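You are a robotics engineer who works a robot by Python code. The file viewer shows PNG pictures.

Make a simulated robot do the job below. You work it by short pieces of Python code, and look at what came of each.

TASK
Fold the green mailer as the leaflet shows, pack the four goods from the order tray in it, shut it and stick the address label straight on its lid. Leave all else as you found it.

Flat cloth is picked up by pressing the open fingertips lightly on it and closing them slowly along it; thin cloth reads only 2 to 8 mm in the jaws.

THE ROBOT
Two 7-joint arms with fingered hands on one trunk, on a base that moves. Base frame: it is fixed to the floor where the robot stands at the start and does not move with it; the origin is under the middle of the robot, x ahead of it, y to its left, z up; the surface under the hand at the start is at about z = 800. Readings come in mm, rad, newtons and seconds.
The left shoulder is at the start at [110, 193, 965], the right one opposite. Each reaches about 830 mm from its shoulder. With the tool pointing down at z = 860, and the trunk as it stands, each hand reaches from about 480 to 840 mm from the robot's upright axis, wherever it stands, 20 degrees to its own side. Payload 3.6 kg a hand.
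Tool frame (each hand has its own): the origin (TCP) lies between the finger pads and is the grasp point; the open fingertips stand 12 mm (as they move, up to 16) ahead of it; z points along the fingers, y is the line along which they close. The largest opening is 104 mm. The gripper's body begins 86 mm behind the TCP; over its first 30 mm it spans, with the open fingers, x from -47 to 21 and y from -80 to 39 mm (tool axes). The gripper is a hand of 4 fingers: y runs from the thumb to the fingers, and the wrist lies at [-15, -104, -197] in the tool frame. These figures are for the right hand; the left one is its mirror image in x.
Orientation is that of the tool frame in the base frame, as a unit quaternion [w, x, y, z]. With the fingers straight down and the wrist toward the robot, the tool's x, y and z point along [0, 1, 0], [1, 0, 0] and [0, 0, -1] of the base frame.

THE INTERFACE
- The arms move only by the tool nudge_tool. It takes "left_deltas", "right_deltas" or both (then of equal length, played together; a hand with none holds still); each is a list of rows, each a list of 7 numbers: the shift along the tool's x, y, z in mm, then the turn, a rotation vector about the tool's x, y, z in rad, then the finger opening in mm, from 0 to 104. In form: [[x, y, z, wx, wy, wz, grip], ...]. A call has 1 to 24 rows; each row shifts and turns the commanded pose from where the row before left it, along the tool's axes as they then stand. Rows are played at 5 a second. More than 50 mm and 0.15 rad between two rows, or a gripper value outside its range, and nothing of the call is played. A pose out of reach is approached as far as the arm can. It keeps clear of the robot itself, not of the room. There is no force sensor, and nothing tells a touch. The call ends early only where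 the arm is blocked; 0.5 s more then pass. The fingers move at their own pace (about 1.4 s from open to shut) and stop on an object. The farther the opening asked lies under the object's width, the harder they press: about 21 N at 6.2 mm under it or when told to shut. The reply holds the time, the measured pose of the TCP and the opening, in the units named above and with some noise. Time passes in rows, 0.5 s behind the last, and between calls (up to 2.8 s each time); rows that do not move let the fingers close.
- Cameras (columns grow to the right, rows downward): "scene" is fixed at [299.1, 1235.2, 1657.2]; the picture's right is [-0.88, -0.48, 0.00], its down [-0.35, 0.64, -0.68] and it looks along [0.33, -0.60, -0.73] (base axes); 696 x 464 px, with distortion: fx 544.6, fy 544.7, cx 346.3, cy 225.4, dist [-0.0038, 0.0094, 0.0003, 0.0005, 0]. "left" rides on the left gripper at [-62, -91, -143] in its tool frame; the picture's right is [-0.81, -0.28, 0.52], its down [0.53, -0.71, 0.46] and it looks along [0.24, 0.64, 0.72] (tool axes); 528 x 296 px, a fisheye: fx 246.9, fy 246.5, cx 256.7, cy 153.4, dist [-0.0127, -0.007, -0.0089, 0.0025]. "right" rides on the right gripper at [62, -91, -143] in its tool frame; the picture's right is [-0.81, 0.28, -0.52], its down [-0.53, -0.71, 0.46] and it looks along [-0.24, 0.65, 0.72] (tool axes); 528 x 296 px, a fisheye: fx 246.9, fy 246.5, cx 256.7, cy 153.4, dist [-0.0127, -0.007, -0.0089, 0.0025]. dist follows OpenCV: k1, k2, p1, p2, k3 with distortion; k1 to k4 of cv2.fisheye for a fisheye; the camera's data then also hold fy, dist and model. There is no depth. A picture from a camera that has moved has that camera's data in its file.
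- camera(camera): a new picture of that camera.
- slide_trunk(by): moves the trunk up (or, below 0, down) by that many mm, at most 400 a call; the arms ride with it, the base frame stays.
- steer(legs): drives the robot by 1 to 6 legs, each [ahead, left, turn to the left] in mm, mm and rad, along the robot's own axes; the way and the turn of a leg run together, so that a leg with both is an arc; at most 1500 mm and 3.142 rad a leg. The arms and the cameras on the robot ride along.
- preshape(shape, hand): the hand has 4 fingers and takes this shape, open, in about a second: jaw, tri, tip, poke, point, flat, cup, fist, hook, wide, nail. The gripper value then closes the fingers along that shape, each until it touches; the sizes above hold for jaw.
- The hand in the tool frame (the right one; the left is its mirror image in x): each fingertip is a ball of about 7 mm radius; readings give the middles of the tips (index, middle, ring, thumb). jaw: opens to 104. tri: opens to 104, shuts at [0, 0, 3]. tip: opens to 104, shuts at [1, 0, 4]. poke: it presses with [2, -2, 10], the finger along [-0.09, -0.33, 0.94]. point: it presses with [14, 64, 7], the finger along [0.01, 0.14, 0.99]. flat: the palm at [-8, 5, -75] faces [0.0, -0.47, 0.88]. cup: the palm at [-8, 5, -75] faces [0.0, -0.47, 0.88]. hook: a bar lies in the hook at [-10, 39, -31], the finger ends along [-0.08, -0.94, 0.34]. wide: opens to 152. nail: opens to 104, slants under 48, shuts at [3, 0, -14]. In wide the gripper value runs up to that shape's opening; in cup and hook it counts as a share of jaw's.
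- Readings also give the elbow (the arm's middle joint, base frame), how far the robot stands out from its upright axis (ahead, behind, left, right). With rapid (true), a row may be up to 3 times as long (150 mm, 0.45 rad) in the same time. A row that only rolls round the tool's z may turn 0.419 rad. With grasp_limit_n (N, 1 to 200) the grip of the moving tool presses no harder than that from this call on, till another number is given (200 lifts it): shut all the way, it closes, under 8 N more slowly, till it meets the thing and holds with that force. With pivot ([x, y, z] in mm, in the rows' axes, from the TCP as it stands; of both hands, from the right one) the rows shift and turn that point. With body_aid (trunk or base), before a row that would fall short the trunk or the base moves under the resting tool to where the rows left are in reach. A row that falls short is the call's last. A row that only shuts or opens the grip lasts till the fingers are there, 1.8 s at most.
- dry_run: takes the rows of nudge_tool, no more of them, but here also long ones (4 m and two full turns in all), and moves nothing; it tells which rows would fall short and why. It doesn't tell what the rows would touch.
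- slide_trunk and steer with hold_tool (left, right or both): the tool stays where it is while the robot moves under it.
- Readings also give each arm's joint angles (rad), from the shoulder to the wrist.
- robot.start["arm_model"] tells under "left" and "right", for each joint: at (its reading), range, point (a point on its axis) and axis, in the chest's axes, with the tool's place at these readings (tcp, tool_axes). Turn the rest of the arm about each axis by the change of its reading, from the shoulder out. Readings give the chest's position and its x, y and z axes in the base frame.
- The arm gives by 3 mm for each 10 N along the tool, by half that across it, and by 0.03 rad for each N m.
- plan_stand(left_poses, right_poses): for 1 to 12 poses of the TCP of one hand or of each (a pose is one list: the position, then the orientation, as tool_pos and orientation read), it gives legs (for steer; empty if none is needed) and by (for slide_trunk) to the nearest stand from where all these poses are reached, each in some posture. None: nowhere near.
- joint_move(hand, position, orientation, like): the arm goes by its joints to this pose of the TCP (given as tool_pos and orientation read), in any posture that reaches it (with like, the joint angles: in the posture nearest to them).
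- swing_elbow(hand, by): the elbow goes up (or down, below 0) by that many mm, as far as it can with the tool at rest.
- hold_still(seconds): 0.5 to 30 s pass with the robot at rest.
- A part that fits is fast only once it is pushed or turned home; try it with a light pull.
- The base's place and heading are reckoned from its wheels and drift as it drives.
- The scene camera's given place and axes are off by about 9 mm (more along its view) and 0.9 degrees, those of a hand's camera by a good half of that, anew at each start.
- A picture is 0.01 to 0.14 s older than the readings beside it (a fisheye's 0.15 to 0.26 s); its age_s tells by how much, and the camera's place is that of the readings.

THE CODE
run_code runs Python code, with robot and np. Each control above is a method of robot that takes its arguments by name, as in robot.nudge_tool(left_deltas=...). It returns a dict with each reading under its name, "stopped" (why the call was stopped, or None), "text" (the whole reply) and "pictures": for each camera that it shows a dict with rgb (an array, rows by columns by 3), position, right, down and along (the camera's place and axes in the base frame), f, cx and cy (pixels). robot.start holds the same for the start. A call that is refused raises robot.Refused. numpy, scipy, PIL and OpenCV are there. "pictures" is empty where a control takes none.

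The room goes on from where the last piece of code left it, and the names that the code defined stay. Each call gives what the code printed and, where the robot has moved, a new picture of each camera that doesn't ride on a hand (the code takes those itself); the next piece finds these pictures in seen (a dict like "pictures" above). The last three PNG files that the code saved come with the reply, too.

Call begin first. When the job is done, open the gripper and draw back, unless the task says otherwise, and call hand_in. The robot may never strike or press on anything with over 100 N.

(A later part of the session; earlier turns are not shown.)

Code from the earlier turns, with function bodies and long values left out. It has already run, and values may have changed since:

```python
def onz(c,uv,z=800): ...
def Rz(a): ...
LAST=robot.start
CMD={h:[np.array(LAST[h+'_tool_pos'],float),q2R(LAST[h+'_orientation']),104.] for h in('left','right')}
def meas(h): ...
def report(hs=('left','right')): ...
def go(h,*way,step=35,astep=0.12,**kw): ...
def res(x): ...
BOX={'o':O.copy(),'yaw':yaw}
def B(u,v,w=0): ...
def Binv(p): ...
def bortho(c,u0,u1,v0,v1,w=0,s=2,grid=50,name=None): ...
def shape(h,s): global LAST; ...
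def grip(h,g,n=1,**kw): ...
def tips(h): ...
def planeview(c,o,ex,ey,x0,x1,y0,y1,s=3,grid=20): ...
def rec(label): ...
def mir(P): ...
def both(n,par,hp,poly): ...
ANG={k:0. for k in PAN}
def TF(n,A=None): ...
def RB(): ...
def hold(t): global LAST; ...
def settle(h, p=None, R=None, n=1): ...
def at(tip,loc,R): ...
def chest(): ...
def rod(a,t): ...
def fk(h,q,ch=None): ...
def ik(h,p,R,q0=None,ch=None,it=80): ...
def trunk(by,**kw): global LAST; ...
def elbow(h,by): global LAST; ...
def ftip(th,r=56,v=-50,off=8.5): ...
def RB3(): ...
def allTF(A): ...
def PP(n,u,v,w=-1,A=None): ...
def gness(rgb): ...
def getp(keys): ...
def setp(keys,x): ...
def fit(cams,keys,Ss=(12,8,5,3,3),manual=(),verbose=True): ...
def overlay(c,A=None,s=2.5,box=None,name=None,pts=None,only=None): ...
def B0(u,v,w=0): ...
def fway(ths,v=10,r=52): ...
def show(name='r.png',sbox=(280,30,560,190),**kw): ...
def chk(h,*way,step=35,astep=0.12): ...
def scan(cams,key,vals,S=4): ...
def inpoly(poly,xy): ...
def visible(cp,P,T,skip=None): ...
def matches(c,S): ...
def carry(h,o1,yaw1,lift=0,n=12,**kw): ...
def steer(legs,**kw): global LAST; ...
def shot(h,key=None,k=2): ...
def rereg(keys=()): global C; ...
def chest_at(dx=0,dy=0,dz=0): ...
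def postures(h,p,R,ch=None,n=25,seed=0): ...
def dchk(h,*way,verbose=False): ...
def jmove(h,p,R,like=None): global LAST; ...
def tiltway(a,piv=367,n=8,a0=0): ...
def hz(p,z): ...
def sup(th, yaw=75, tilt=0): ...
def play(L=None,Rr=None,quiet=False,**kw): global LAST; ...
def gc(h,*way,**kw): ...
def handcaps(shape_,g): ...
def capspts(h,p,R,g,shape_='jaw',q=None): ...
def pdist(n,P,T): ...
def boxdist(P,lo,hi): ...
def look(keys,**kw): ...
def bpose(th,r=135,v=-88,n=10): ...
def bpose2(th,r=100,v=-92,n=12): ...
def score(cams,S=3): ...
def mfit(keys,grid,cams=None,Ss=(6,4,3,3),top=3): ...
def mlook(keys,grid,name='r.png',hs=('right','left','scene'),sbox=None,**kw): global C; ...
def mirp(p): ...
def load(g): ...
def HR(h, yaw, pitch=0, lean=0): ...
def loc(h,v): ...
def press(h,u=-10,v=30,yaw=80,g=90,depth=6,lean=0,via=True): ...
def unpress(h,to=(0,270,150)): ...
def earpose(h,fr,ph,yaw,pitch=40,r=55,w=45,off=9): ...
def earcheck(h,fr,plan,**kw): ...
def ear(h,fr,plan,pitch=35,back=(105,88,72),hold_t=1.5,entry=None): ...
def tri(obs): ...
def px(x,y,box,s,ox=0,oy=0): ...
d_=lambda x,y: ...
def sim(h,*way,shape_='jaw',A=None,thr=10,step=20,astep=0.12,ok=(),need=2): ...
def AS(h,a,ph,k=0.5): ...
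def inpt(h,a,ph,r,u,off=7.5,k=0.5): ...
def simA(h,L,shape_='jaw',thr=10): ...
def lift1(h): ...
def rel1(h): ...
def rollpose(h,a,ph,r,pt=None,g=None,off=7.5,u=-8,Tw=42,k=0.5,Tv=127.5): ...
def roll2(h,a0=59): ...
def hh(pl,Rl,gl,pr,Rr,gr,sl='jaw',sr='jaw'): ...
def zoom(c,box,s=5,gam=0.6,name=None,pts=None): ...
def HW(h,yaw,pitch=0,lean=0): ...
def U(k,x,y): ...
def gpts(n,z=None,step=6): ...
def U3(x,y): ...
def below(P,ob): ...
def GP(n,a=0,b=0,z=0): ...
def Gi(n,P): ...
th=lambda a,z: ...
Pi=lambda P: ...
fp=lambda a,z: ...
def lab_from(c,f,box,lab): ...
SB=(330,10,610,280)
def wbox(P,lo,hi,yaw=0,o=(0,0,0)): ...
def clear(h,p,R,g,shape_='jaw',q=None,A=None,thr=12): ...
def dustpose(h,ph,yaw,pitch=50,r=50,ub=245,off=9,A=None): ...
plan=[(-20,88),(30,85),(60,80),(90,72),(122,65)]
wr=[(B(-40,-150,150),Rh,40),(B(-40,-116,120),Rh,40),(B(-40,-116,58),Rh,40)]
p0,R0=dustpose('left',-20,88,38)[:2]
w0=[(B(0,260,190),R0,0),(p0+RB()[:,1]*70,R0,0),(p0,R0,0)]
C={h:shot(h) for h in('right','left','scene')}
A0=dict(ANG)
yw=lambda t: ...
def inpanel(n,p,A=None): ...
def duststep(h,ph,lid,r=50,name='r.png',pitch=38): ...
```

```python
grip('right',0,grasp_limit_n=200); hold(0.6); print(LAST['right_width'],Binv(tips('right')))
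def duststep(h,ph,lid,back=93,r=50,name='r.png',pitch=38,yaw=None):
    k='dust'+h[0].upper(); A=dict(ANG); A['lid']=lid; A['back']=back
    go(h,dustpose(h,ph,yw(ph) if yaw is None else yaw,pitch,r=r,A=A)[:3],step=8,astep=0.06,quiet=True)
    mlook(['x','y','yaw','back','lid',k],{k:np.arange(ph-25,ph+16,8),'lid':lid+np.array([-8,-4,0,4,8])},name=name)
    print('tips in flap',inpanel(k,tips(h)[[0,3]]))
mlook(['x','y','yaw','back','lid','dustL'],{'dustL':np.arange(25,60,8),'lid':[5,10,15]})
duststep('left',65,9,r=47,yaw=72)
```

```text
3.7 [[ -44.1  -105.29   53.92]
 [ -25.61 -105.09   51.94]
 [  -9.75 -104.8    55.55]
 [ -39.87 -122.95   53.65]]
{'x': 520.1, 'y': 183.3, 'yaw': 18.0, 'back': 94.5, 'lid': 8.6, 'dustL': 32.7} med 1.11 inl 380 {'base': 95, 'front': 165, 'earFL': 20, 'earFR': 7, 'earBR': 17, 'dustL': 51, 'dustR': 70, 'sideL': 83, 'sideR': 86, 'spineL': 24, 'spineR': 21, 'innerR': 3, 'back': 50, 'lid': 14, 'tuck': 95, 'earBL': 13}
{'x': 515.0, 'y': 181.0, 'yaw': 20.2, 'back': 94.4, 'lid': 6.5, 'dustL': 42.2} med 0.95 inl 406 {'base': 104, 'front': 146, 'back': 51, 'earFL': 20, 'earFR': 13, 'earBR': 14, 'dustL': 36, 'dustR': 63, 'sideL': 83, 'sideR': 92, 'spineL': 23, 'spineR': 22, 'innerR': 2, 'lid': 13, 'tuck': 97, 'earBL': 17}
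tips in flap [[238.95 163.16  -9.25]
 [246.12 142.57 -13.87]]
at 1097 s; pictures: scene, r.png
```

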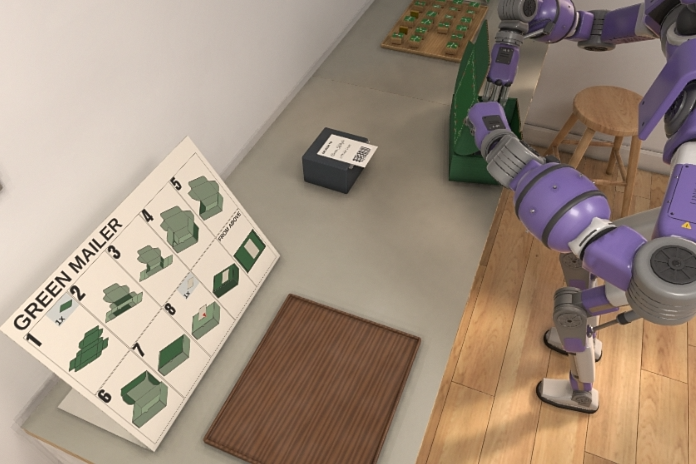

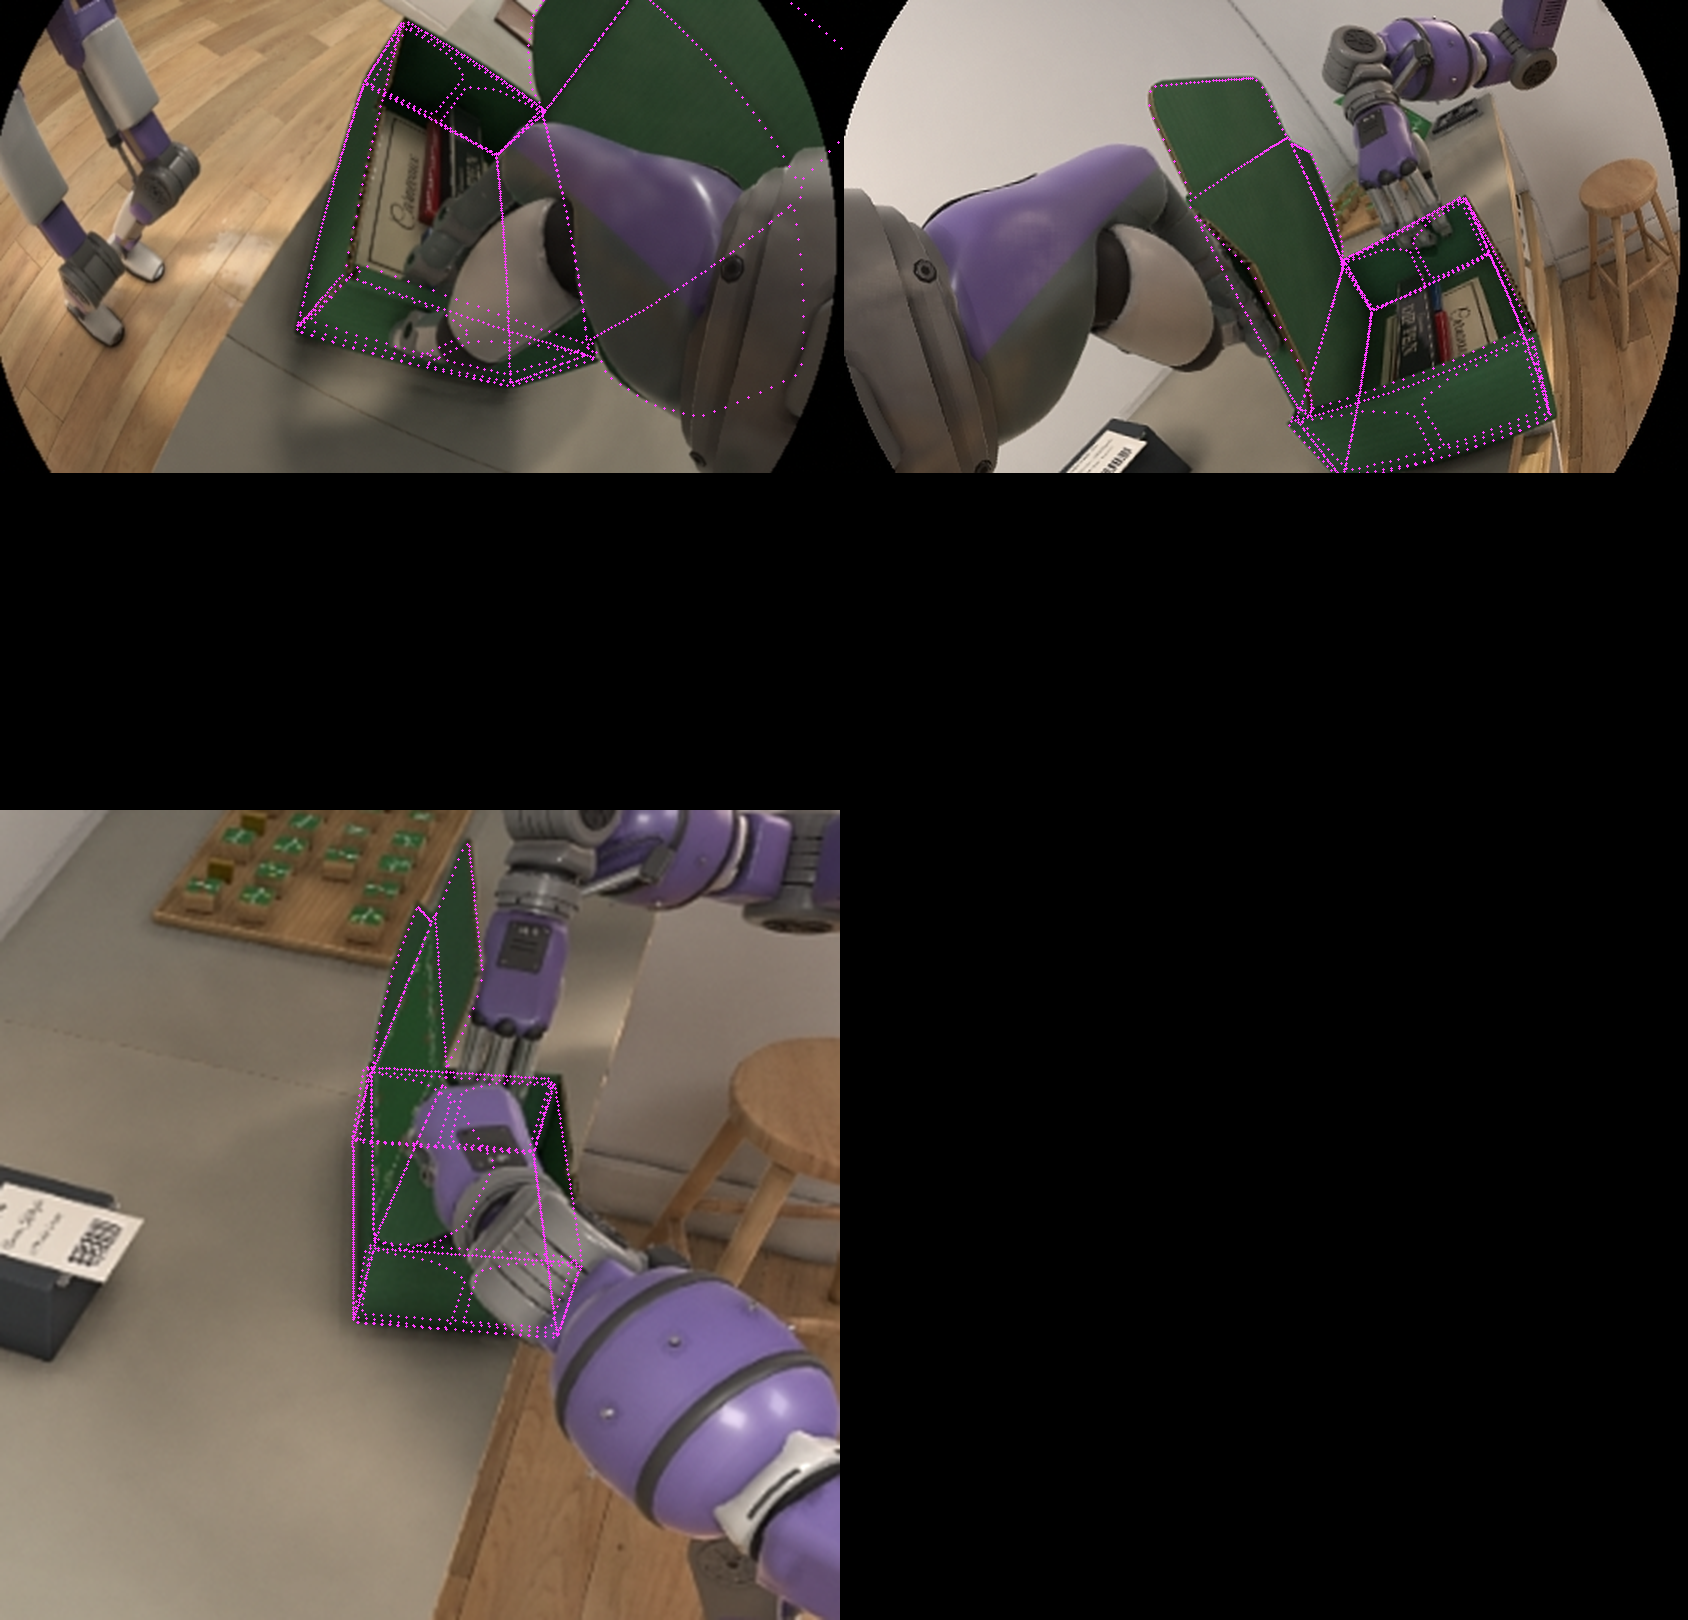

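```python
print(Binv(tips('left')[0]))
A=dict(ANG); A['lid']=4; A['back']=93
print(Binv(dustpose('left',85,68,38,r=50,A=A)[0]),Binv(CMD['left'][0]),Binv(meas('left')[0]))
duststep('left',85,4,back=93,r=50,yaw=66)
```

```text
[ 24.22 154.43 153.29]
[ 12.99 126.55 161.52] [ 27.08 140.81 158.06] [ 32.55 143.98 158.5 ]
{'x': 514.6, 'y': 179.9, 'yaw': 20.0, 'back': 93.5, 'lid': 7.3, 'dustL': 63.9} med 1.18 inl 351 {'base': 139, 'front': 159, 'earFL': 22, 'earFR': 12, 'earBR': 15, 'dustL': 33, 'sideL': 75, 'sideR': 90, 'spineL': 21, 'spineR': 22, 'innerR': 3, 'back': 51, 'lid': 12, 'tuck': 92, 'dustR': 61, 'earBL': 13}
tips in flap [[244.59 164.43 -10.53]
 [251.33 143.75 -10.12]]
at 1098 s; pictures: scene, r.png
```

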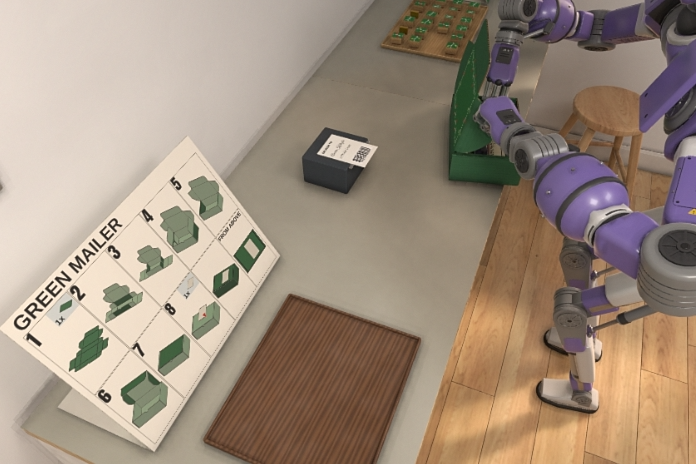

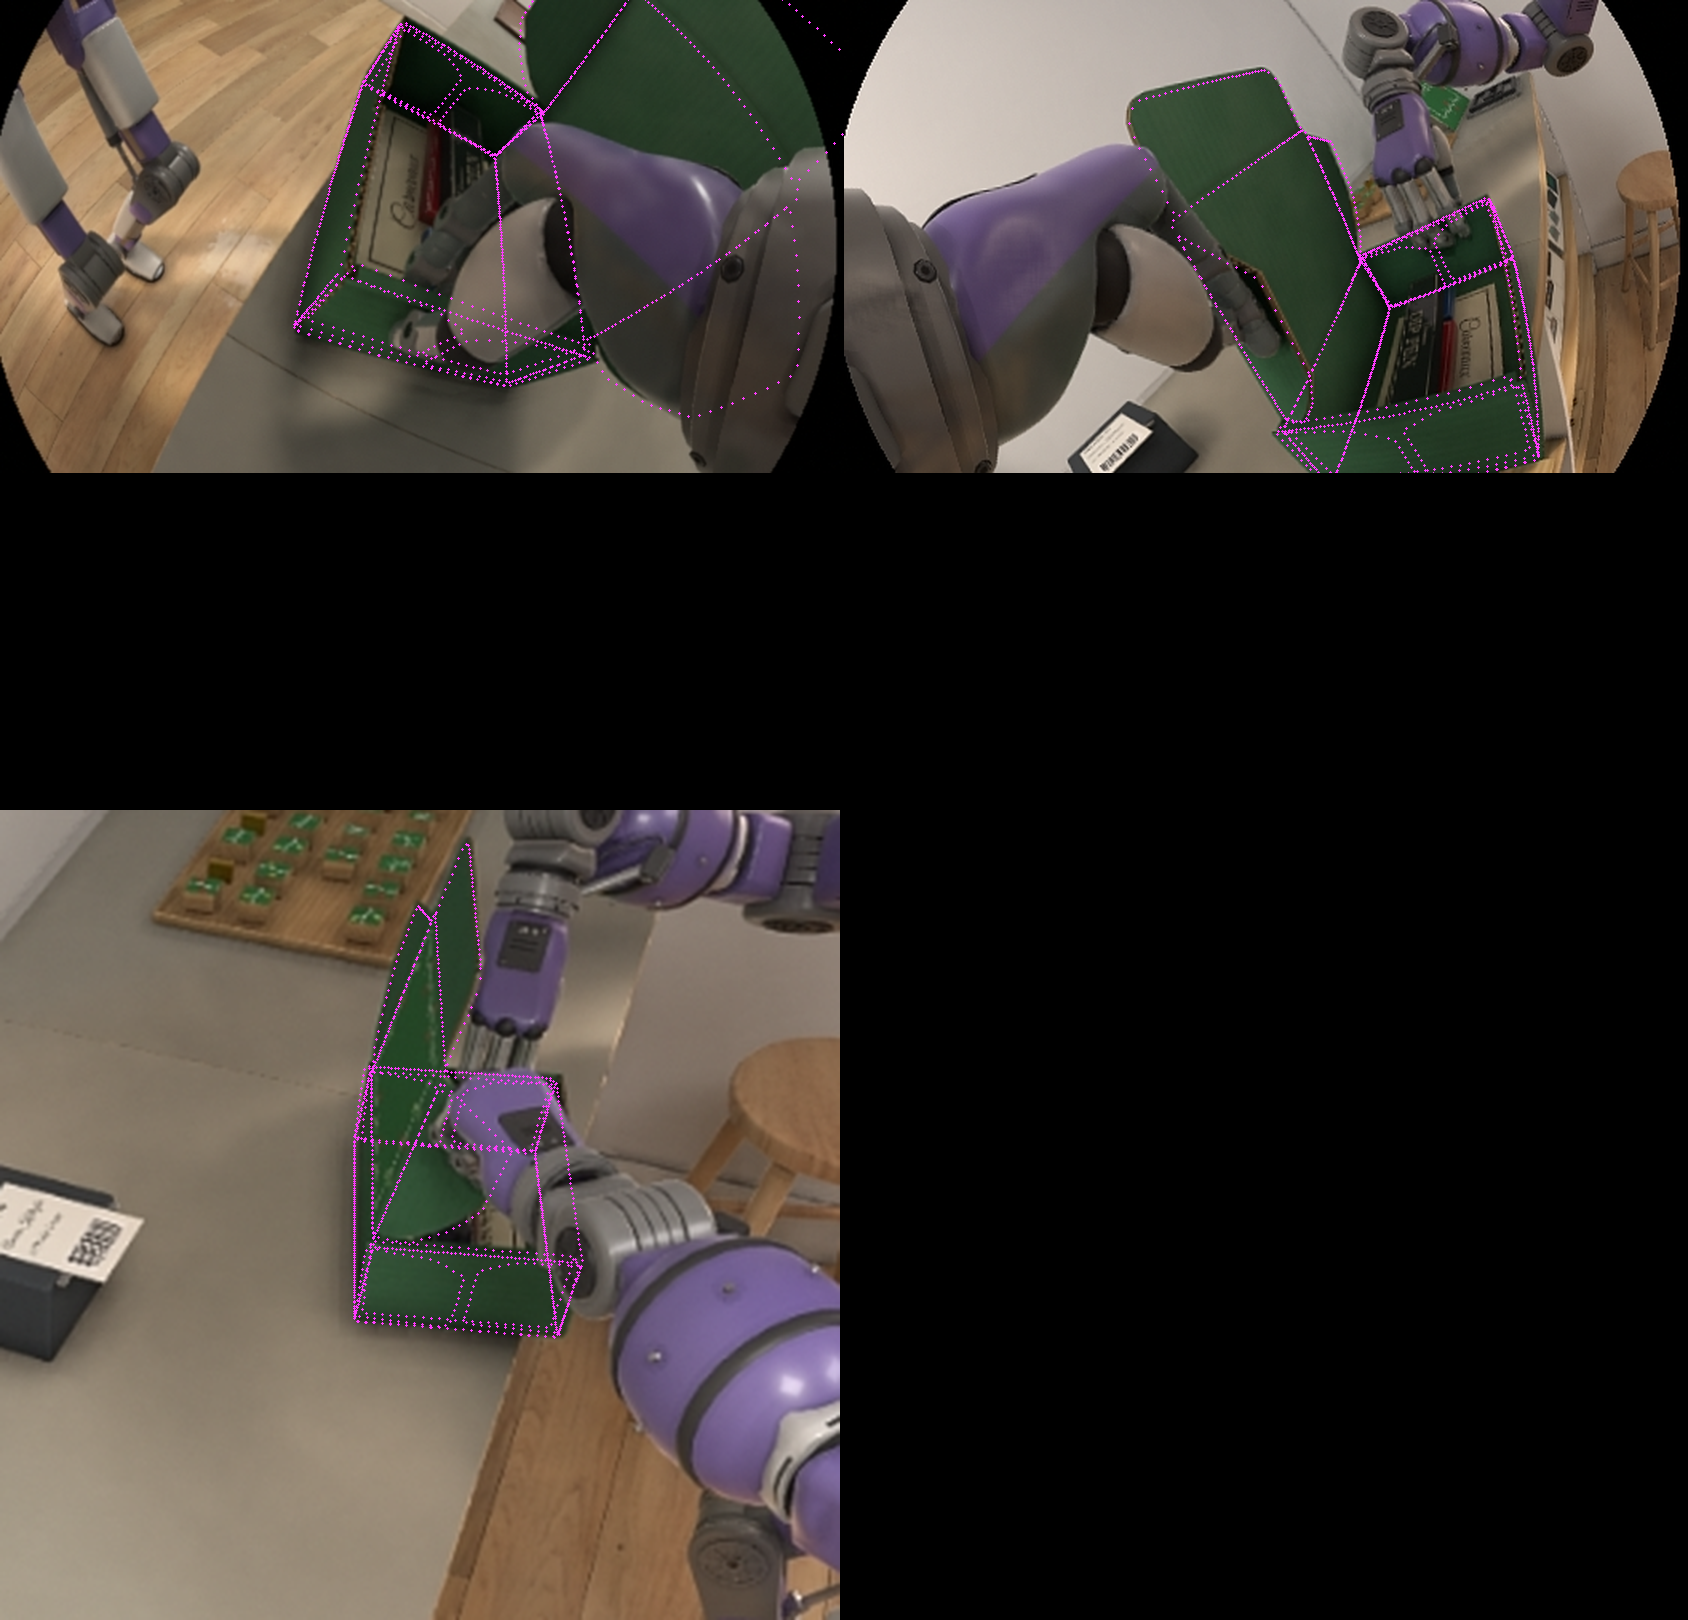

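```python
duststep('left',110,5,back=93,r=49,yaw=58,name='a.png')
print(Binv(tips('left')[[0,3]]),LAST['left_joint angles'])
```

```text
STOPPED None
left pos [489.9 300.2 962.7] err [ 1.36 18.16 -0.04] rot err [-0.25  0.15 -4.18] w 0.1 J [ 0.82  1.4  -0.53  2.51  0.81 -0.28  0.49] elb [ 144.  648. 1070.]
Traceback (most recent call last):
  File "code168", line 1, in <module>
    duststep('left',110,5,back=93,r=49,yaw=58,name='a.png')
    ~~~~~~~~^^^^^^^^^^^^^^^^^^^^^^^^^^^^^^^^^^^^^^^^^^^^^^^
  File "code166", line 4, in duststep
    go(h,dustpose(h,ph,yw(ph) if yaw is None else yaw,pitch,r=r,A=A)[:3],step=8,astep=0.06,quiet=True)
    ~~^^^^^^^^^^^^^^^^^^^^^^^^^^^^^^^^^^^^^^^^^^^^^^^^^^^^^^^^^^^^^^^^^^^^^^^^^^^^^^^^^^^^^^^^^^^^^^^^
  File "code3", line 52, in go
    play(ps if h=='left' else None, ps if h=='right' else None,**kw)
    ~~~~^^^^^^^^^^^^^^^^^^^^^^^^^^^^^^^^^^^^^^^^^^^^^^^^^^^^^^^^^^^^
  File "code59", line 16, in play
    raise RuntimeError('stopped')
RuntimeError: stopped
at 1100 s; pictures: scene
```

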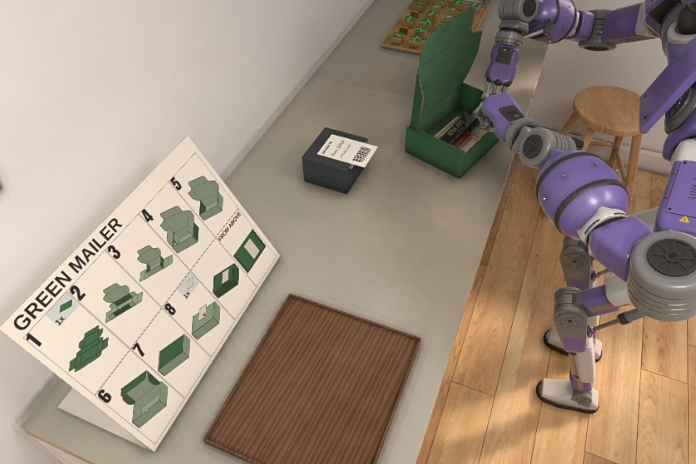

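```python
print(LAST['text'][:600])
C={h:shot(h) for h in('right','left','scene')}
pv=B(-40,-116,0)
best=[]
ANG.update(back=87,lid=0,dustL=50)
for y in np.arange(-35,0,3.):
    BOX['yaw']=y; BOX['o']=pv-Rz(y)@np.array([-40,-116,0.]); best.append((score(list(C.values()),5),y))
print(sorted(best)[-3:]); y=max(best)[1]; BOX['yaw']=y; BOX['o']=pv-Rz(y)@np.array([-40,-116,0.])
fit(list(C.values()),['x','y','yaw','back','lid'])
mfit(['x','y','yaw','back','lid','dustL','front'],{'dustL':np.arange(10,100,8)}); show('r.png',SB); report()
```

```text
time: 1099.2
left_tool_pos: [489.9, 300.2, 962.7]
left_orientation: [0.299, 0.864, 0.384, 0.13]
left_width: 0.1
left_shape: tip
left_fingertips: [[-3.8, -11.1, -2.0], [8.9, -4.0, -50.5], [25.0, -6.1, -58.8], [6.7, 2.2, -0.9]]
left_joint angles: [0.824, 1.403, -0.534, 2.508, 0.808, -0.279, 0.489]
left_elbow: [144.2, 647.9, 1070.5]
left hand out of reach, approached as far as the arm can: row 2 (row 2: joint 4 at its end (1 is at the shoulder); short by 4.0 mm and 0.017 rad)
right_tool_pos: [517.3, 65.9, 858.4]
right_orientation: [0.001, -0.056, 0.998, 0.002]
right_width: 4.4
right_shape: jaw
ri
[(np.float64(205.5602314601177), np.float64(-11.0)), (np.float64(216.3585250126371), np.float64(-2.0)), (np.float64(249.64529524399575), np.float64(-5.0))]
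{'x': 565.2, 'y': 174.1, 'yaw': -6.8, 'back': 80.3, 'lid': 11.8} med 1.42 inl 218 {'base': 55, 'front': 103, 'back': 13, 'earFL': 10, 'earFR': 23, 'earBR': 15, 'dustR': 37, 'sideL': 49, 'sideR': 77, 'spineL': 7, 'lid': 30, 'tuck': 72, 'spineR': 19, 'innerR': 1, 'earBL': 11, 'dustL': 23}
{'x': 563.8, 'y': 173.8, 'yaw': -6.3, 'back': 79.7, 'lid': 12.0, 'dustL': 39.4, 'front': 89.9} med 1.16 inl 262 {'base': 85, 'front': 94, 'earFL': 19, 'earFR': 22, 'earBR': 17, 'dustR': 37, 'sideL': 54, 'sideR': 76, 'spineL': 7, 'lid': 28, 'tuck': 72, 'dustL': 28, 'spineR': 19, 'innerL': 1, 'innerR': 1, 'back': 8, 'earBL': 9}
left pos [489.9 300.2 962.7] err [0. 0. 0.] rot err [0. 0. 0.] w 0.1 J [ 0.82  1.4  -0.53  2.51  0.81 -0.28  0.49] elb [ 144.  648. 1070.]
right pos [517.3  65.9 858.4] err [ 0.25  3.   -1.9 ] rot err [ 0.23 -0.1   0.51] w 4.4 J [ 1.1   0.82 -0.51  2.08  1.5  -1.5  -0.67] elb [ 363. -238.  950.]
at 1100 s; pictures: r.png
```

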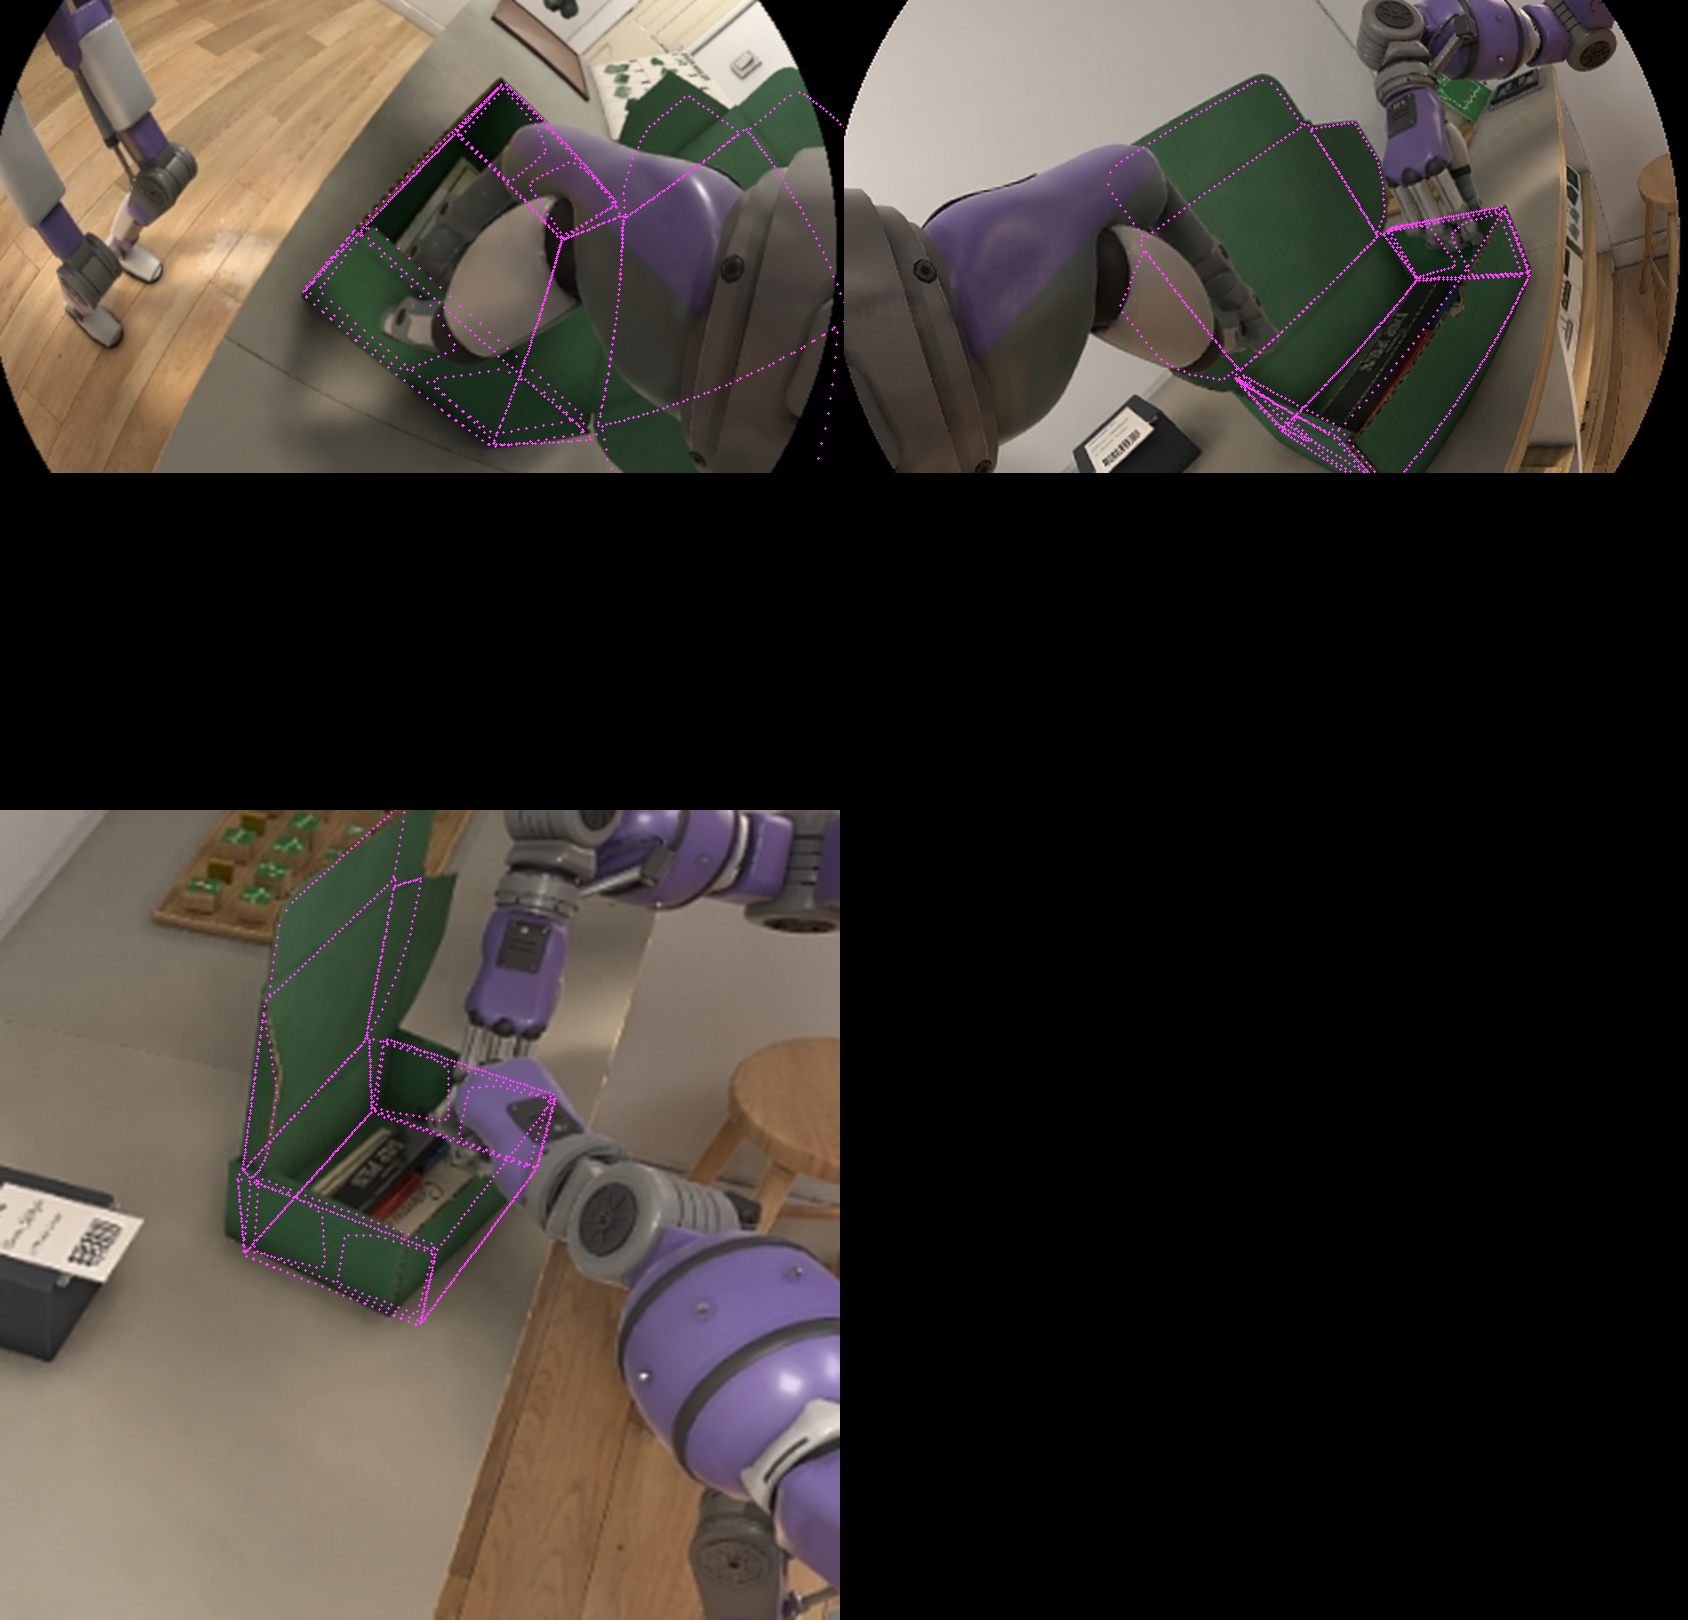

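```python
C={h:shot(h) for h in('right','left','scene')}
pv=meas('right')[0].copy(); pv[2]=802.3
best=[]
ANG.update(back=87,lid=0,dustL=40)
for y in np.arange(-45,15,2.):
    BOX['yaw']=y; BOX['o']=pv-Rz(y)@np.array([-40,-114,0.]); best.append((score(list(C.values()),5),y))
print(sorted(best)[-3:]); y=max(best)[1]; BOX['yaw']=y; BOX['o']=pv-Rz(y)@np.array([-40,-114,0.])
fit(list(C.values()),['x','y','yaw','back','lid'])
mfit(['x','y','yaw','back','lid','dustL','front'],{'dustL':np.arange(10,100,8)}); show('r.png',SB); print(LAST['right_fingertips'])
```

```text
[(np.float64(212.91346965871892), np.float64(-3.0)), (np.float64(224.5287356862033), np.float64(-1.0)), (np.float64(286.5480785753963), np.float64(-5.0))]
{'x': 563.9, 'y': 173.8, 'yaw': -6.3, 'back': 79.7, 'lid': 12.1} med 1.16 inl 260 {'base': 88, 'front': 88, 'back': 9, 'earFL': 19, 'earFR': 22, 'earBR': 15, 'dustR': 37, 'sideL': 54, 'sideR': 76, 'spineL': 7, 'lid': 28, 'tuck': 72, 'dustL': 28, 'spineR': 19, 'innerR': 1, 'earBL': 9}
{'x': 563.9, 'y': 173.9, 'yaw': -6.3, 'back': 79.7, 'lid': 12.0, 'dustL': 39.9, 'front': 89.8} med 1.17 inl 263 {'base': 85, 'front': 93, 'earFL': 19, 'earFR': 22, 'earBR': 17, 'dustR': 37, 'sideL': 55, 'sideR': 76, 'spineL': 7, 'lid': 29, 'tuck': 71, 'dustL': 29, 'spineR': 19, 'innerR': 1, 'back': 9, 'earBL': 9}
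[[6.1, 6.4, 3.6], [-10.6, 8.8, 4.2], [-27.2, 10.4, 0.6], [1.1, -12.1, 2.3]]
at 1100 s; pictures: r.png
```

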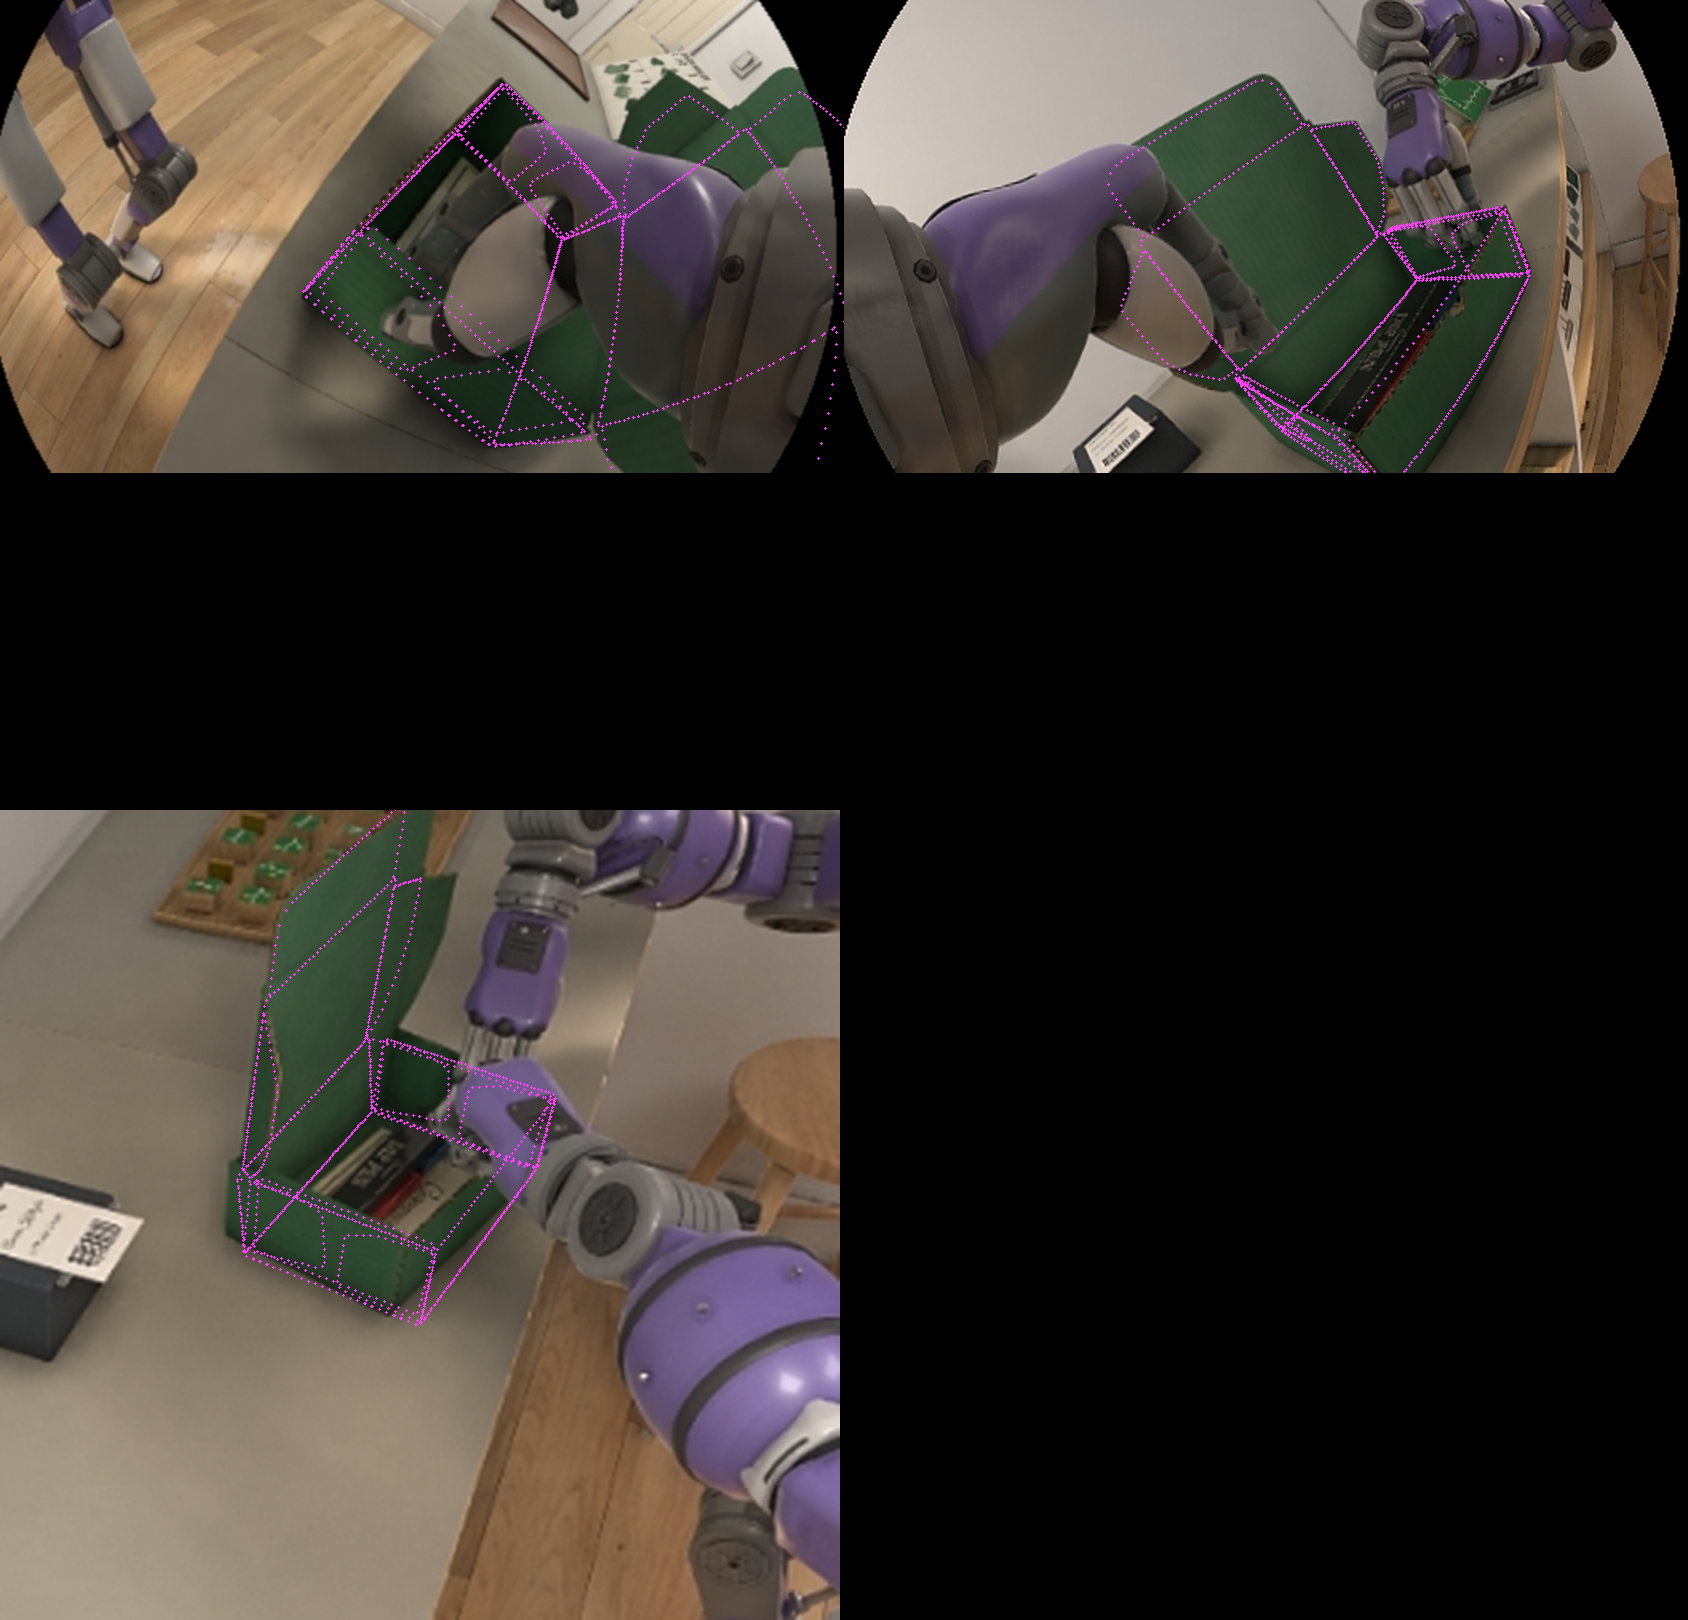

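```python
a=onz(C['scene'],(459.8,177),800); b=onz(C['scene'],(405.5,149),800); print(a,b,np.linalg.norm(a-b))
a=np.array(a).reshape(-1)[:3]; b=np.array(b).reshape(-1)[:3]
y=np.degrees(np.arctan2(*(b-a)[[1,0]])); BOX['yaw']=y; BOX['o']=(a+b)/2-Rz(y)@np.array([0,119.,0]); BOX['o'][2]=802.3; print(BOX)
ANG.update(back=90,lid=3,dustL=40,front=88)
fit([C['scene']],['x','y','yaw','back','lid'])
mfit(['x','y','yaw','back','lid','dustL','front'],{'dustL':np.arange(10,100,8)}); show('r.png',SB); print(Binv(tips('right')))
```

```text
[[524.99 293.52 800.  ]] [[678.15 255.97 800.  ]] 157.6960452016087
{'o': array([573.24, 159.17, 802.3 ]), 'yaw': np.float64(-13.776635986825063), 'tilt': array([0., 0.])}
{'x': 575.5, 'y': 166.1, 'yaw': -12.4, 'back': 90.7, 'lid': 1.8} med 0.41 inl 269 {'base': 55, 'front': 30, 'back': 13, 'lid': 28, 'tuck': 48, 'earFL': 6, 'earBL': 21, 'dustL': 36, 'dustR': 31, 'sideL': 39, 'sideR': 10, 'spineL': 1, 'spineR': 10}
{'x': 575.6, 'y': 166.2, 'yaw': -12.5, 'back': 90.1, 'lid': 2.6, 'dustL': 30.1, 'front': 87.0} med 0.48 inl 329 {'base': 62, 'front': 72, 'back': 15, 'lid': 28, 'earFL': 4, 'earFR': 23, 'sideL': 43, 'sideR': 45, 'spineL': 4, 'tuck': 73, 'dustR': 31, 'spineR': 16, 'earBL': 19, 'dustL': 30}
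[[ -42.98 -106.45   52.51]
 [ -27.97  -98.75   51.96]
 [ -12.79  -91.86   55.6 ]
 [ -32.24 -122.33   53.75]]
at 1100 s; pictures: r.png
```

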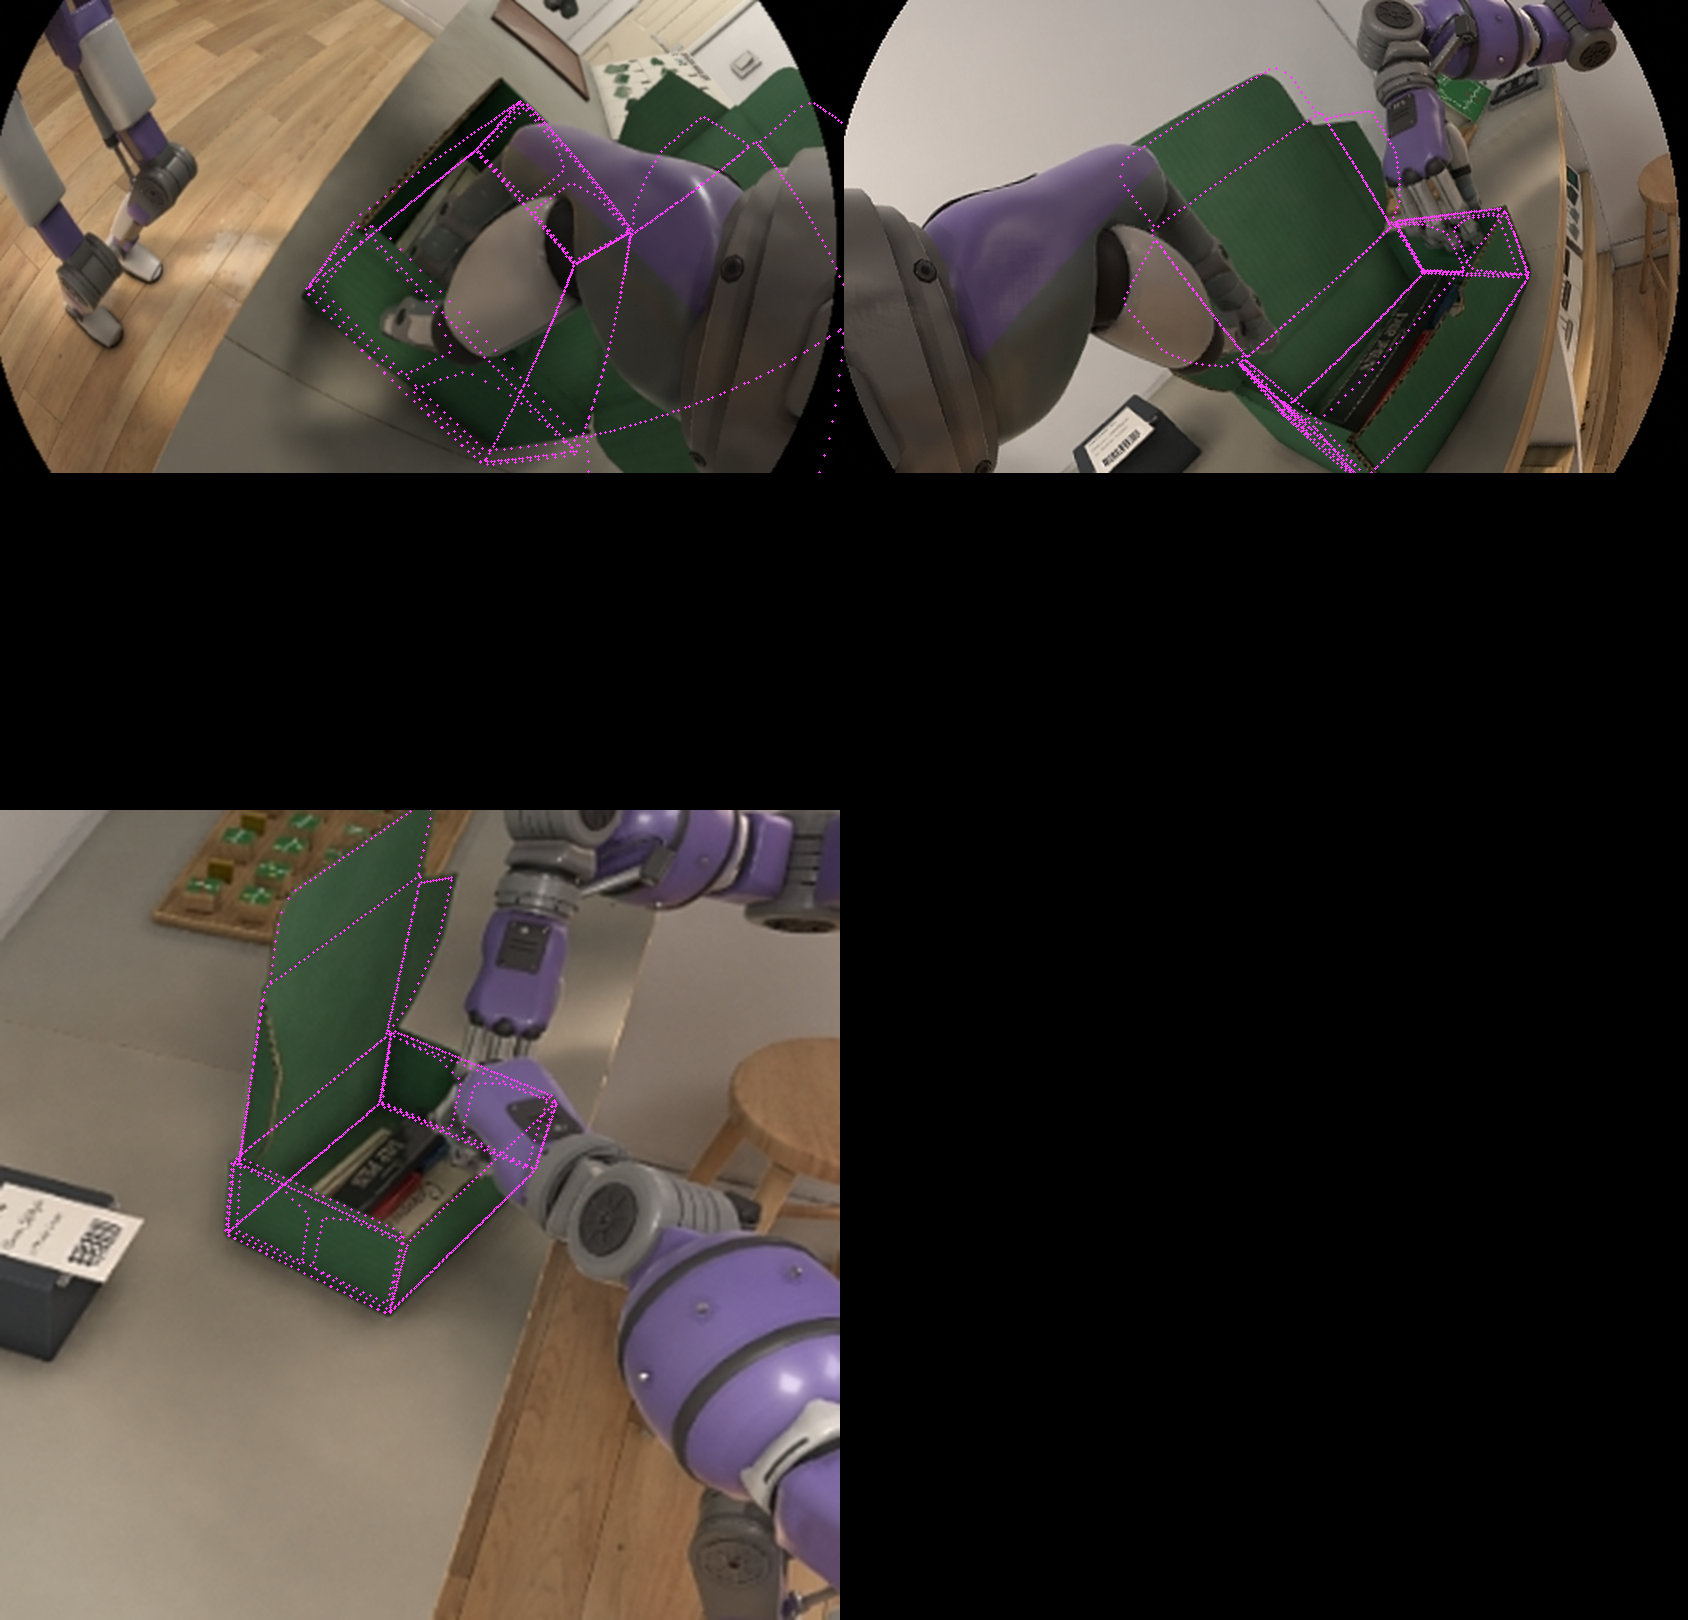

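```python
hold(0.6)
C={h:shot(h) for h in('right','left','scene')}
best=[]
for y in np.arange(-45,15,2.):
    BOX['yaw']=y; BOX['o']=pv-Rz(y)@np.array([-36,-114,0.]); best.append((score(list(C.values()),5),y))
print(sorted(best)[-3:]); y=max(best)[1]; BOX['yaw']=y; BOX['o']=pv-Rz(y)@np.array([-36,-114,0.])
fit(list(C.values()),['x','y','yaw','back','lid'])
mfit(['x','y','yaw','back','lid','dustL','front'],{'dustL':np.arange(10,100,8)}); show('r.png',SB); print(Binv(tips('right')),LAST['right_width'])
```

```text
[(np.float64(362.981523776115), np.float64(-9.0)), (np.float64(539.1495046643303), np.float64(-13.0)), (np.float64(561.3099215588309), np.float64(-11.0))]
{'x': 575.6, 'y': 168.7, 'yaw': -11.9, 'back': 90.7, 'lid': 1.6} med 0.76 inl 464 {'base': 113, 'front': 135, 'back': 15, 'lid': 31, 'tuck': 90, 'earFL': 10, 'earFR': 23, 'earBR': 2, 'dustL': 41, 'dustR': 57, 'sideL': 76, 'sideR': 74, 'spineL': 10, 'earBL': 40, 'spineR': 19, 'innerL': 1}
{'x': 575.1, 'y': 168.6, 'yaw': -11.8, 'back': 90.4, 'lid': 1.9, 'dustL': 46.9, 'front': 91.2} med 0.69 inl 506 {'base': 116, 'front': 137, 'back': 14, 'lid': 32, 'tuck': 90, 'earFL': 28, 'earFR': 15, 'earBR': 2, 'dustL': 48, 'dustR': 57, 'sideL': 86, 'sideR': 81, 'spineL': 11, 'spineR': 21, 'earBL': 41, 'innerL': 1, 'innerR': 1}
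[[ -44.08 -103.7    52.16]
 [ -26.4  -103.53   52.94]
 [ -11.04  -97.72   57.85]
 [ -38.83 -123.14   54.74]] 4.3
at 1100 s; pictures: scene, r.png
```

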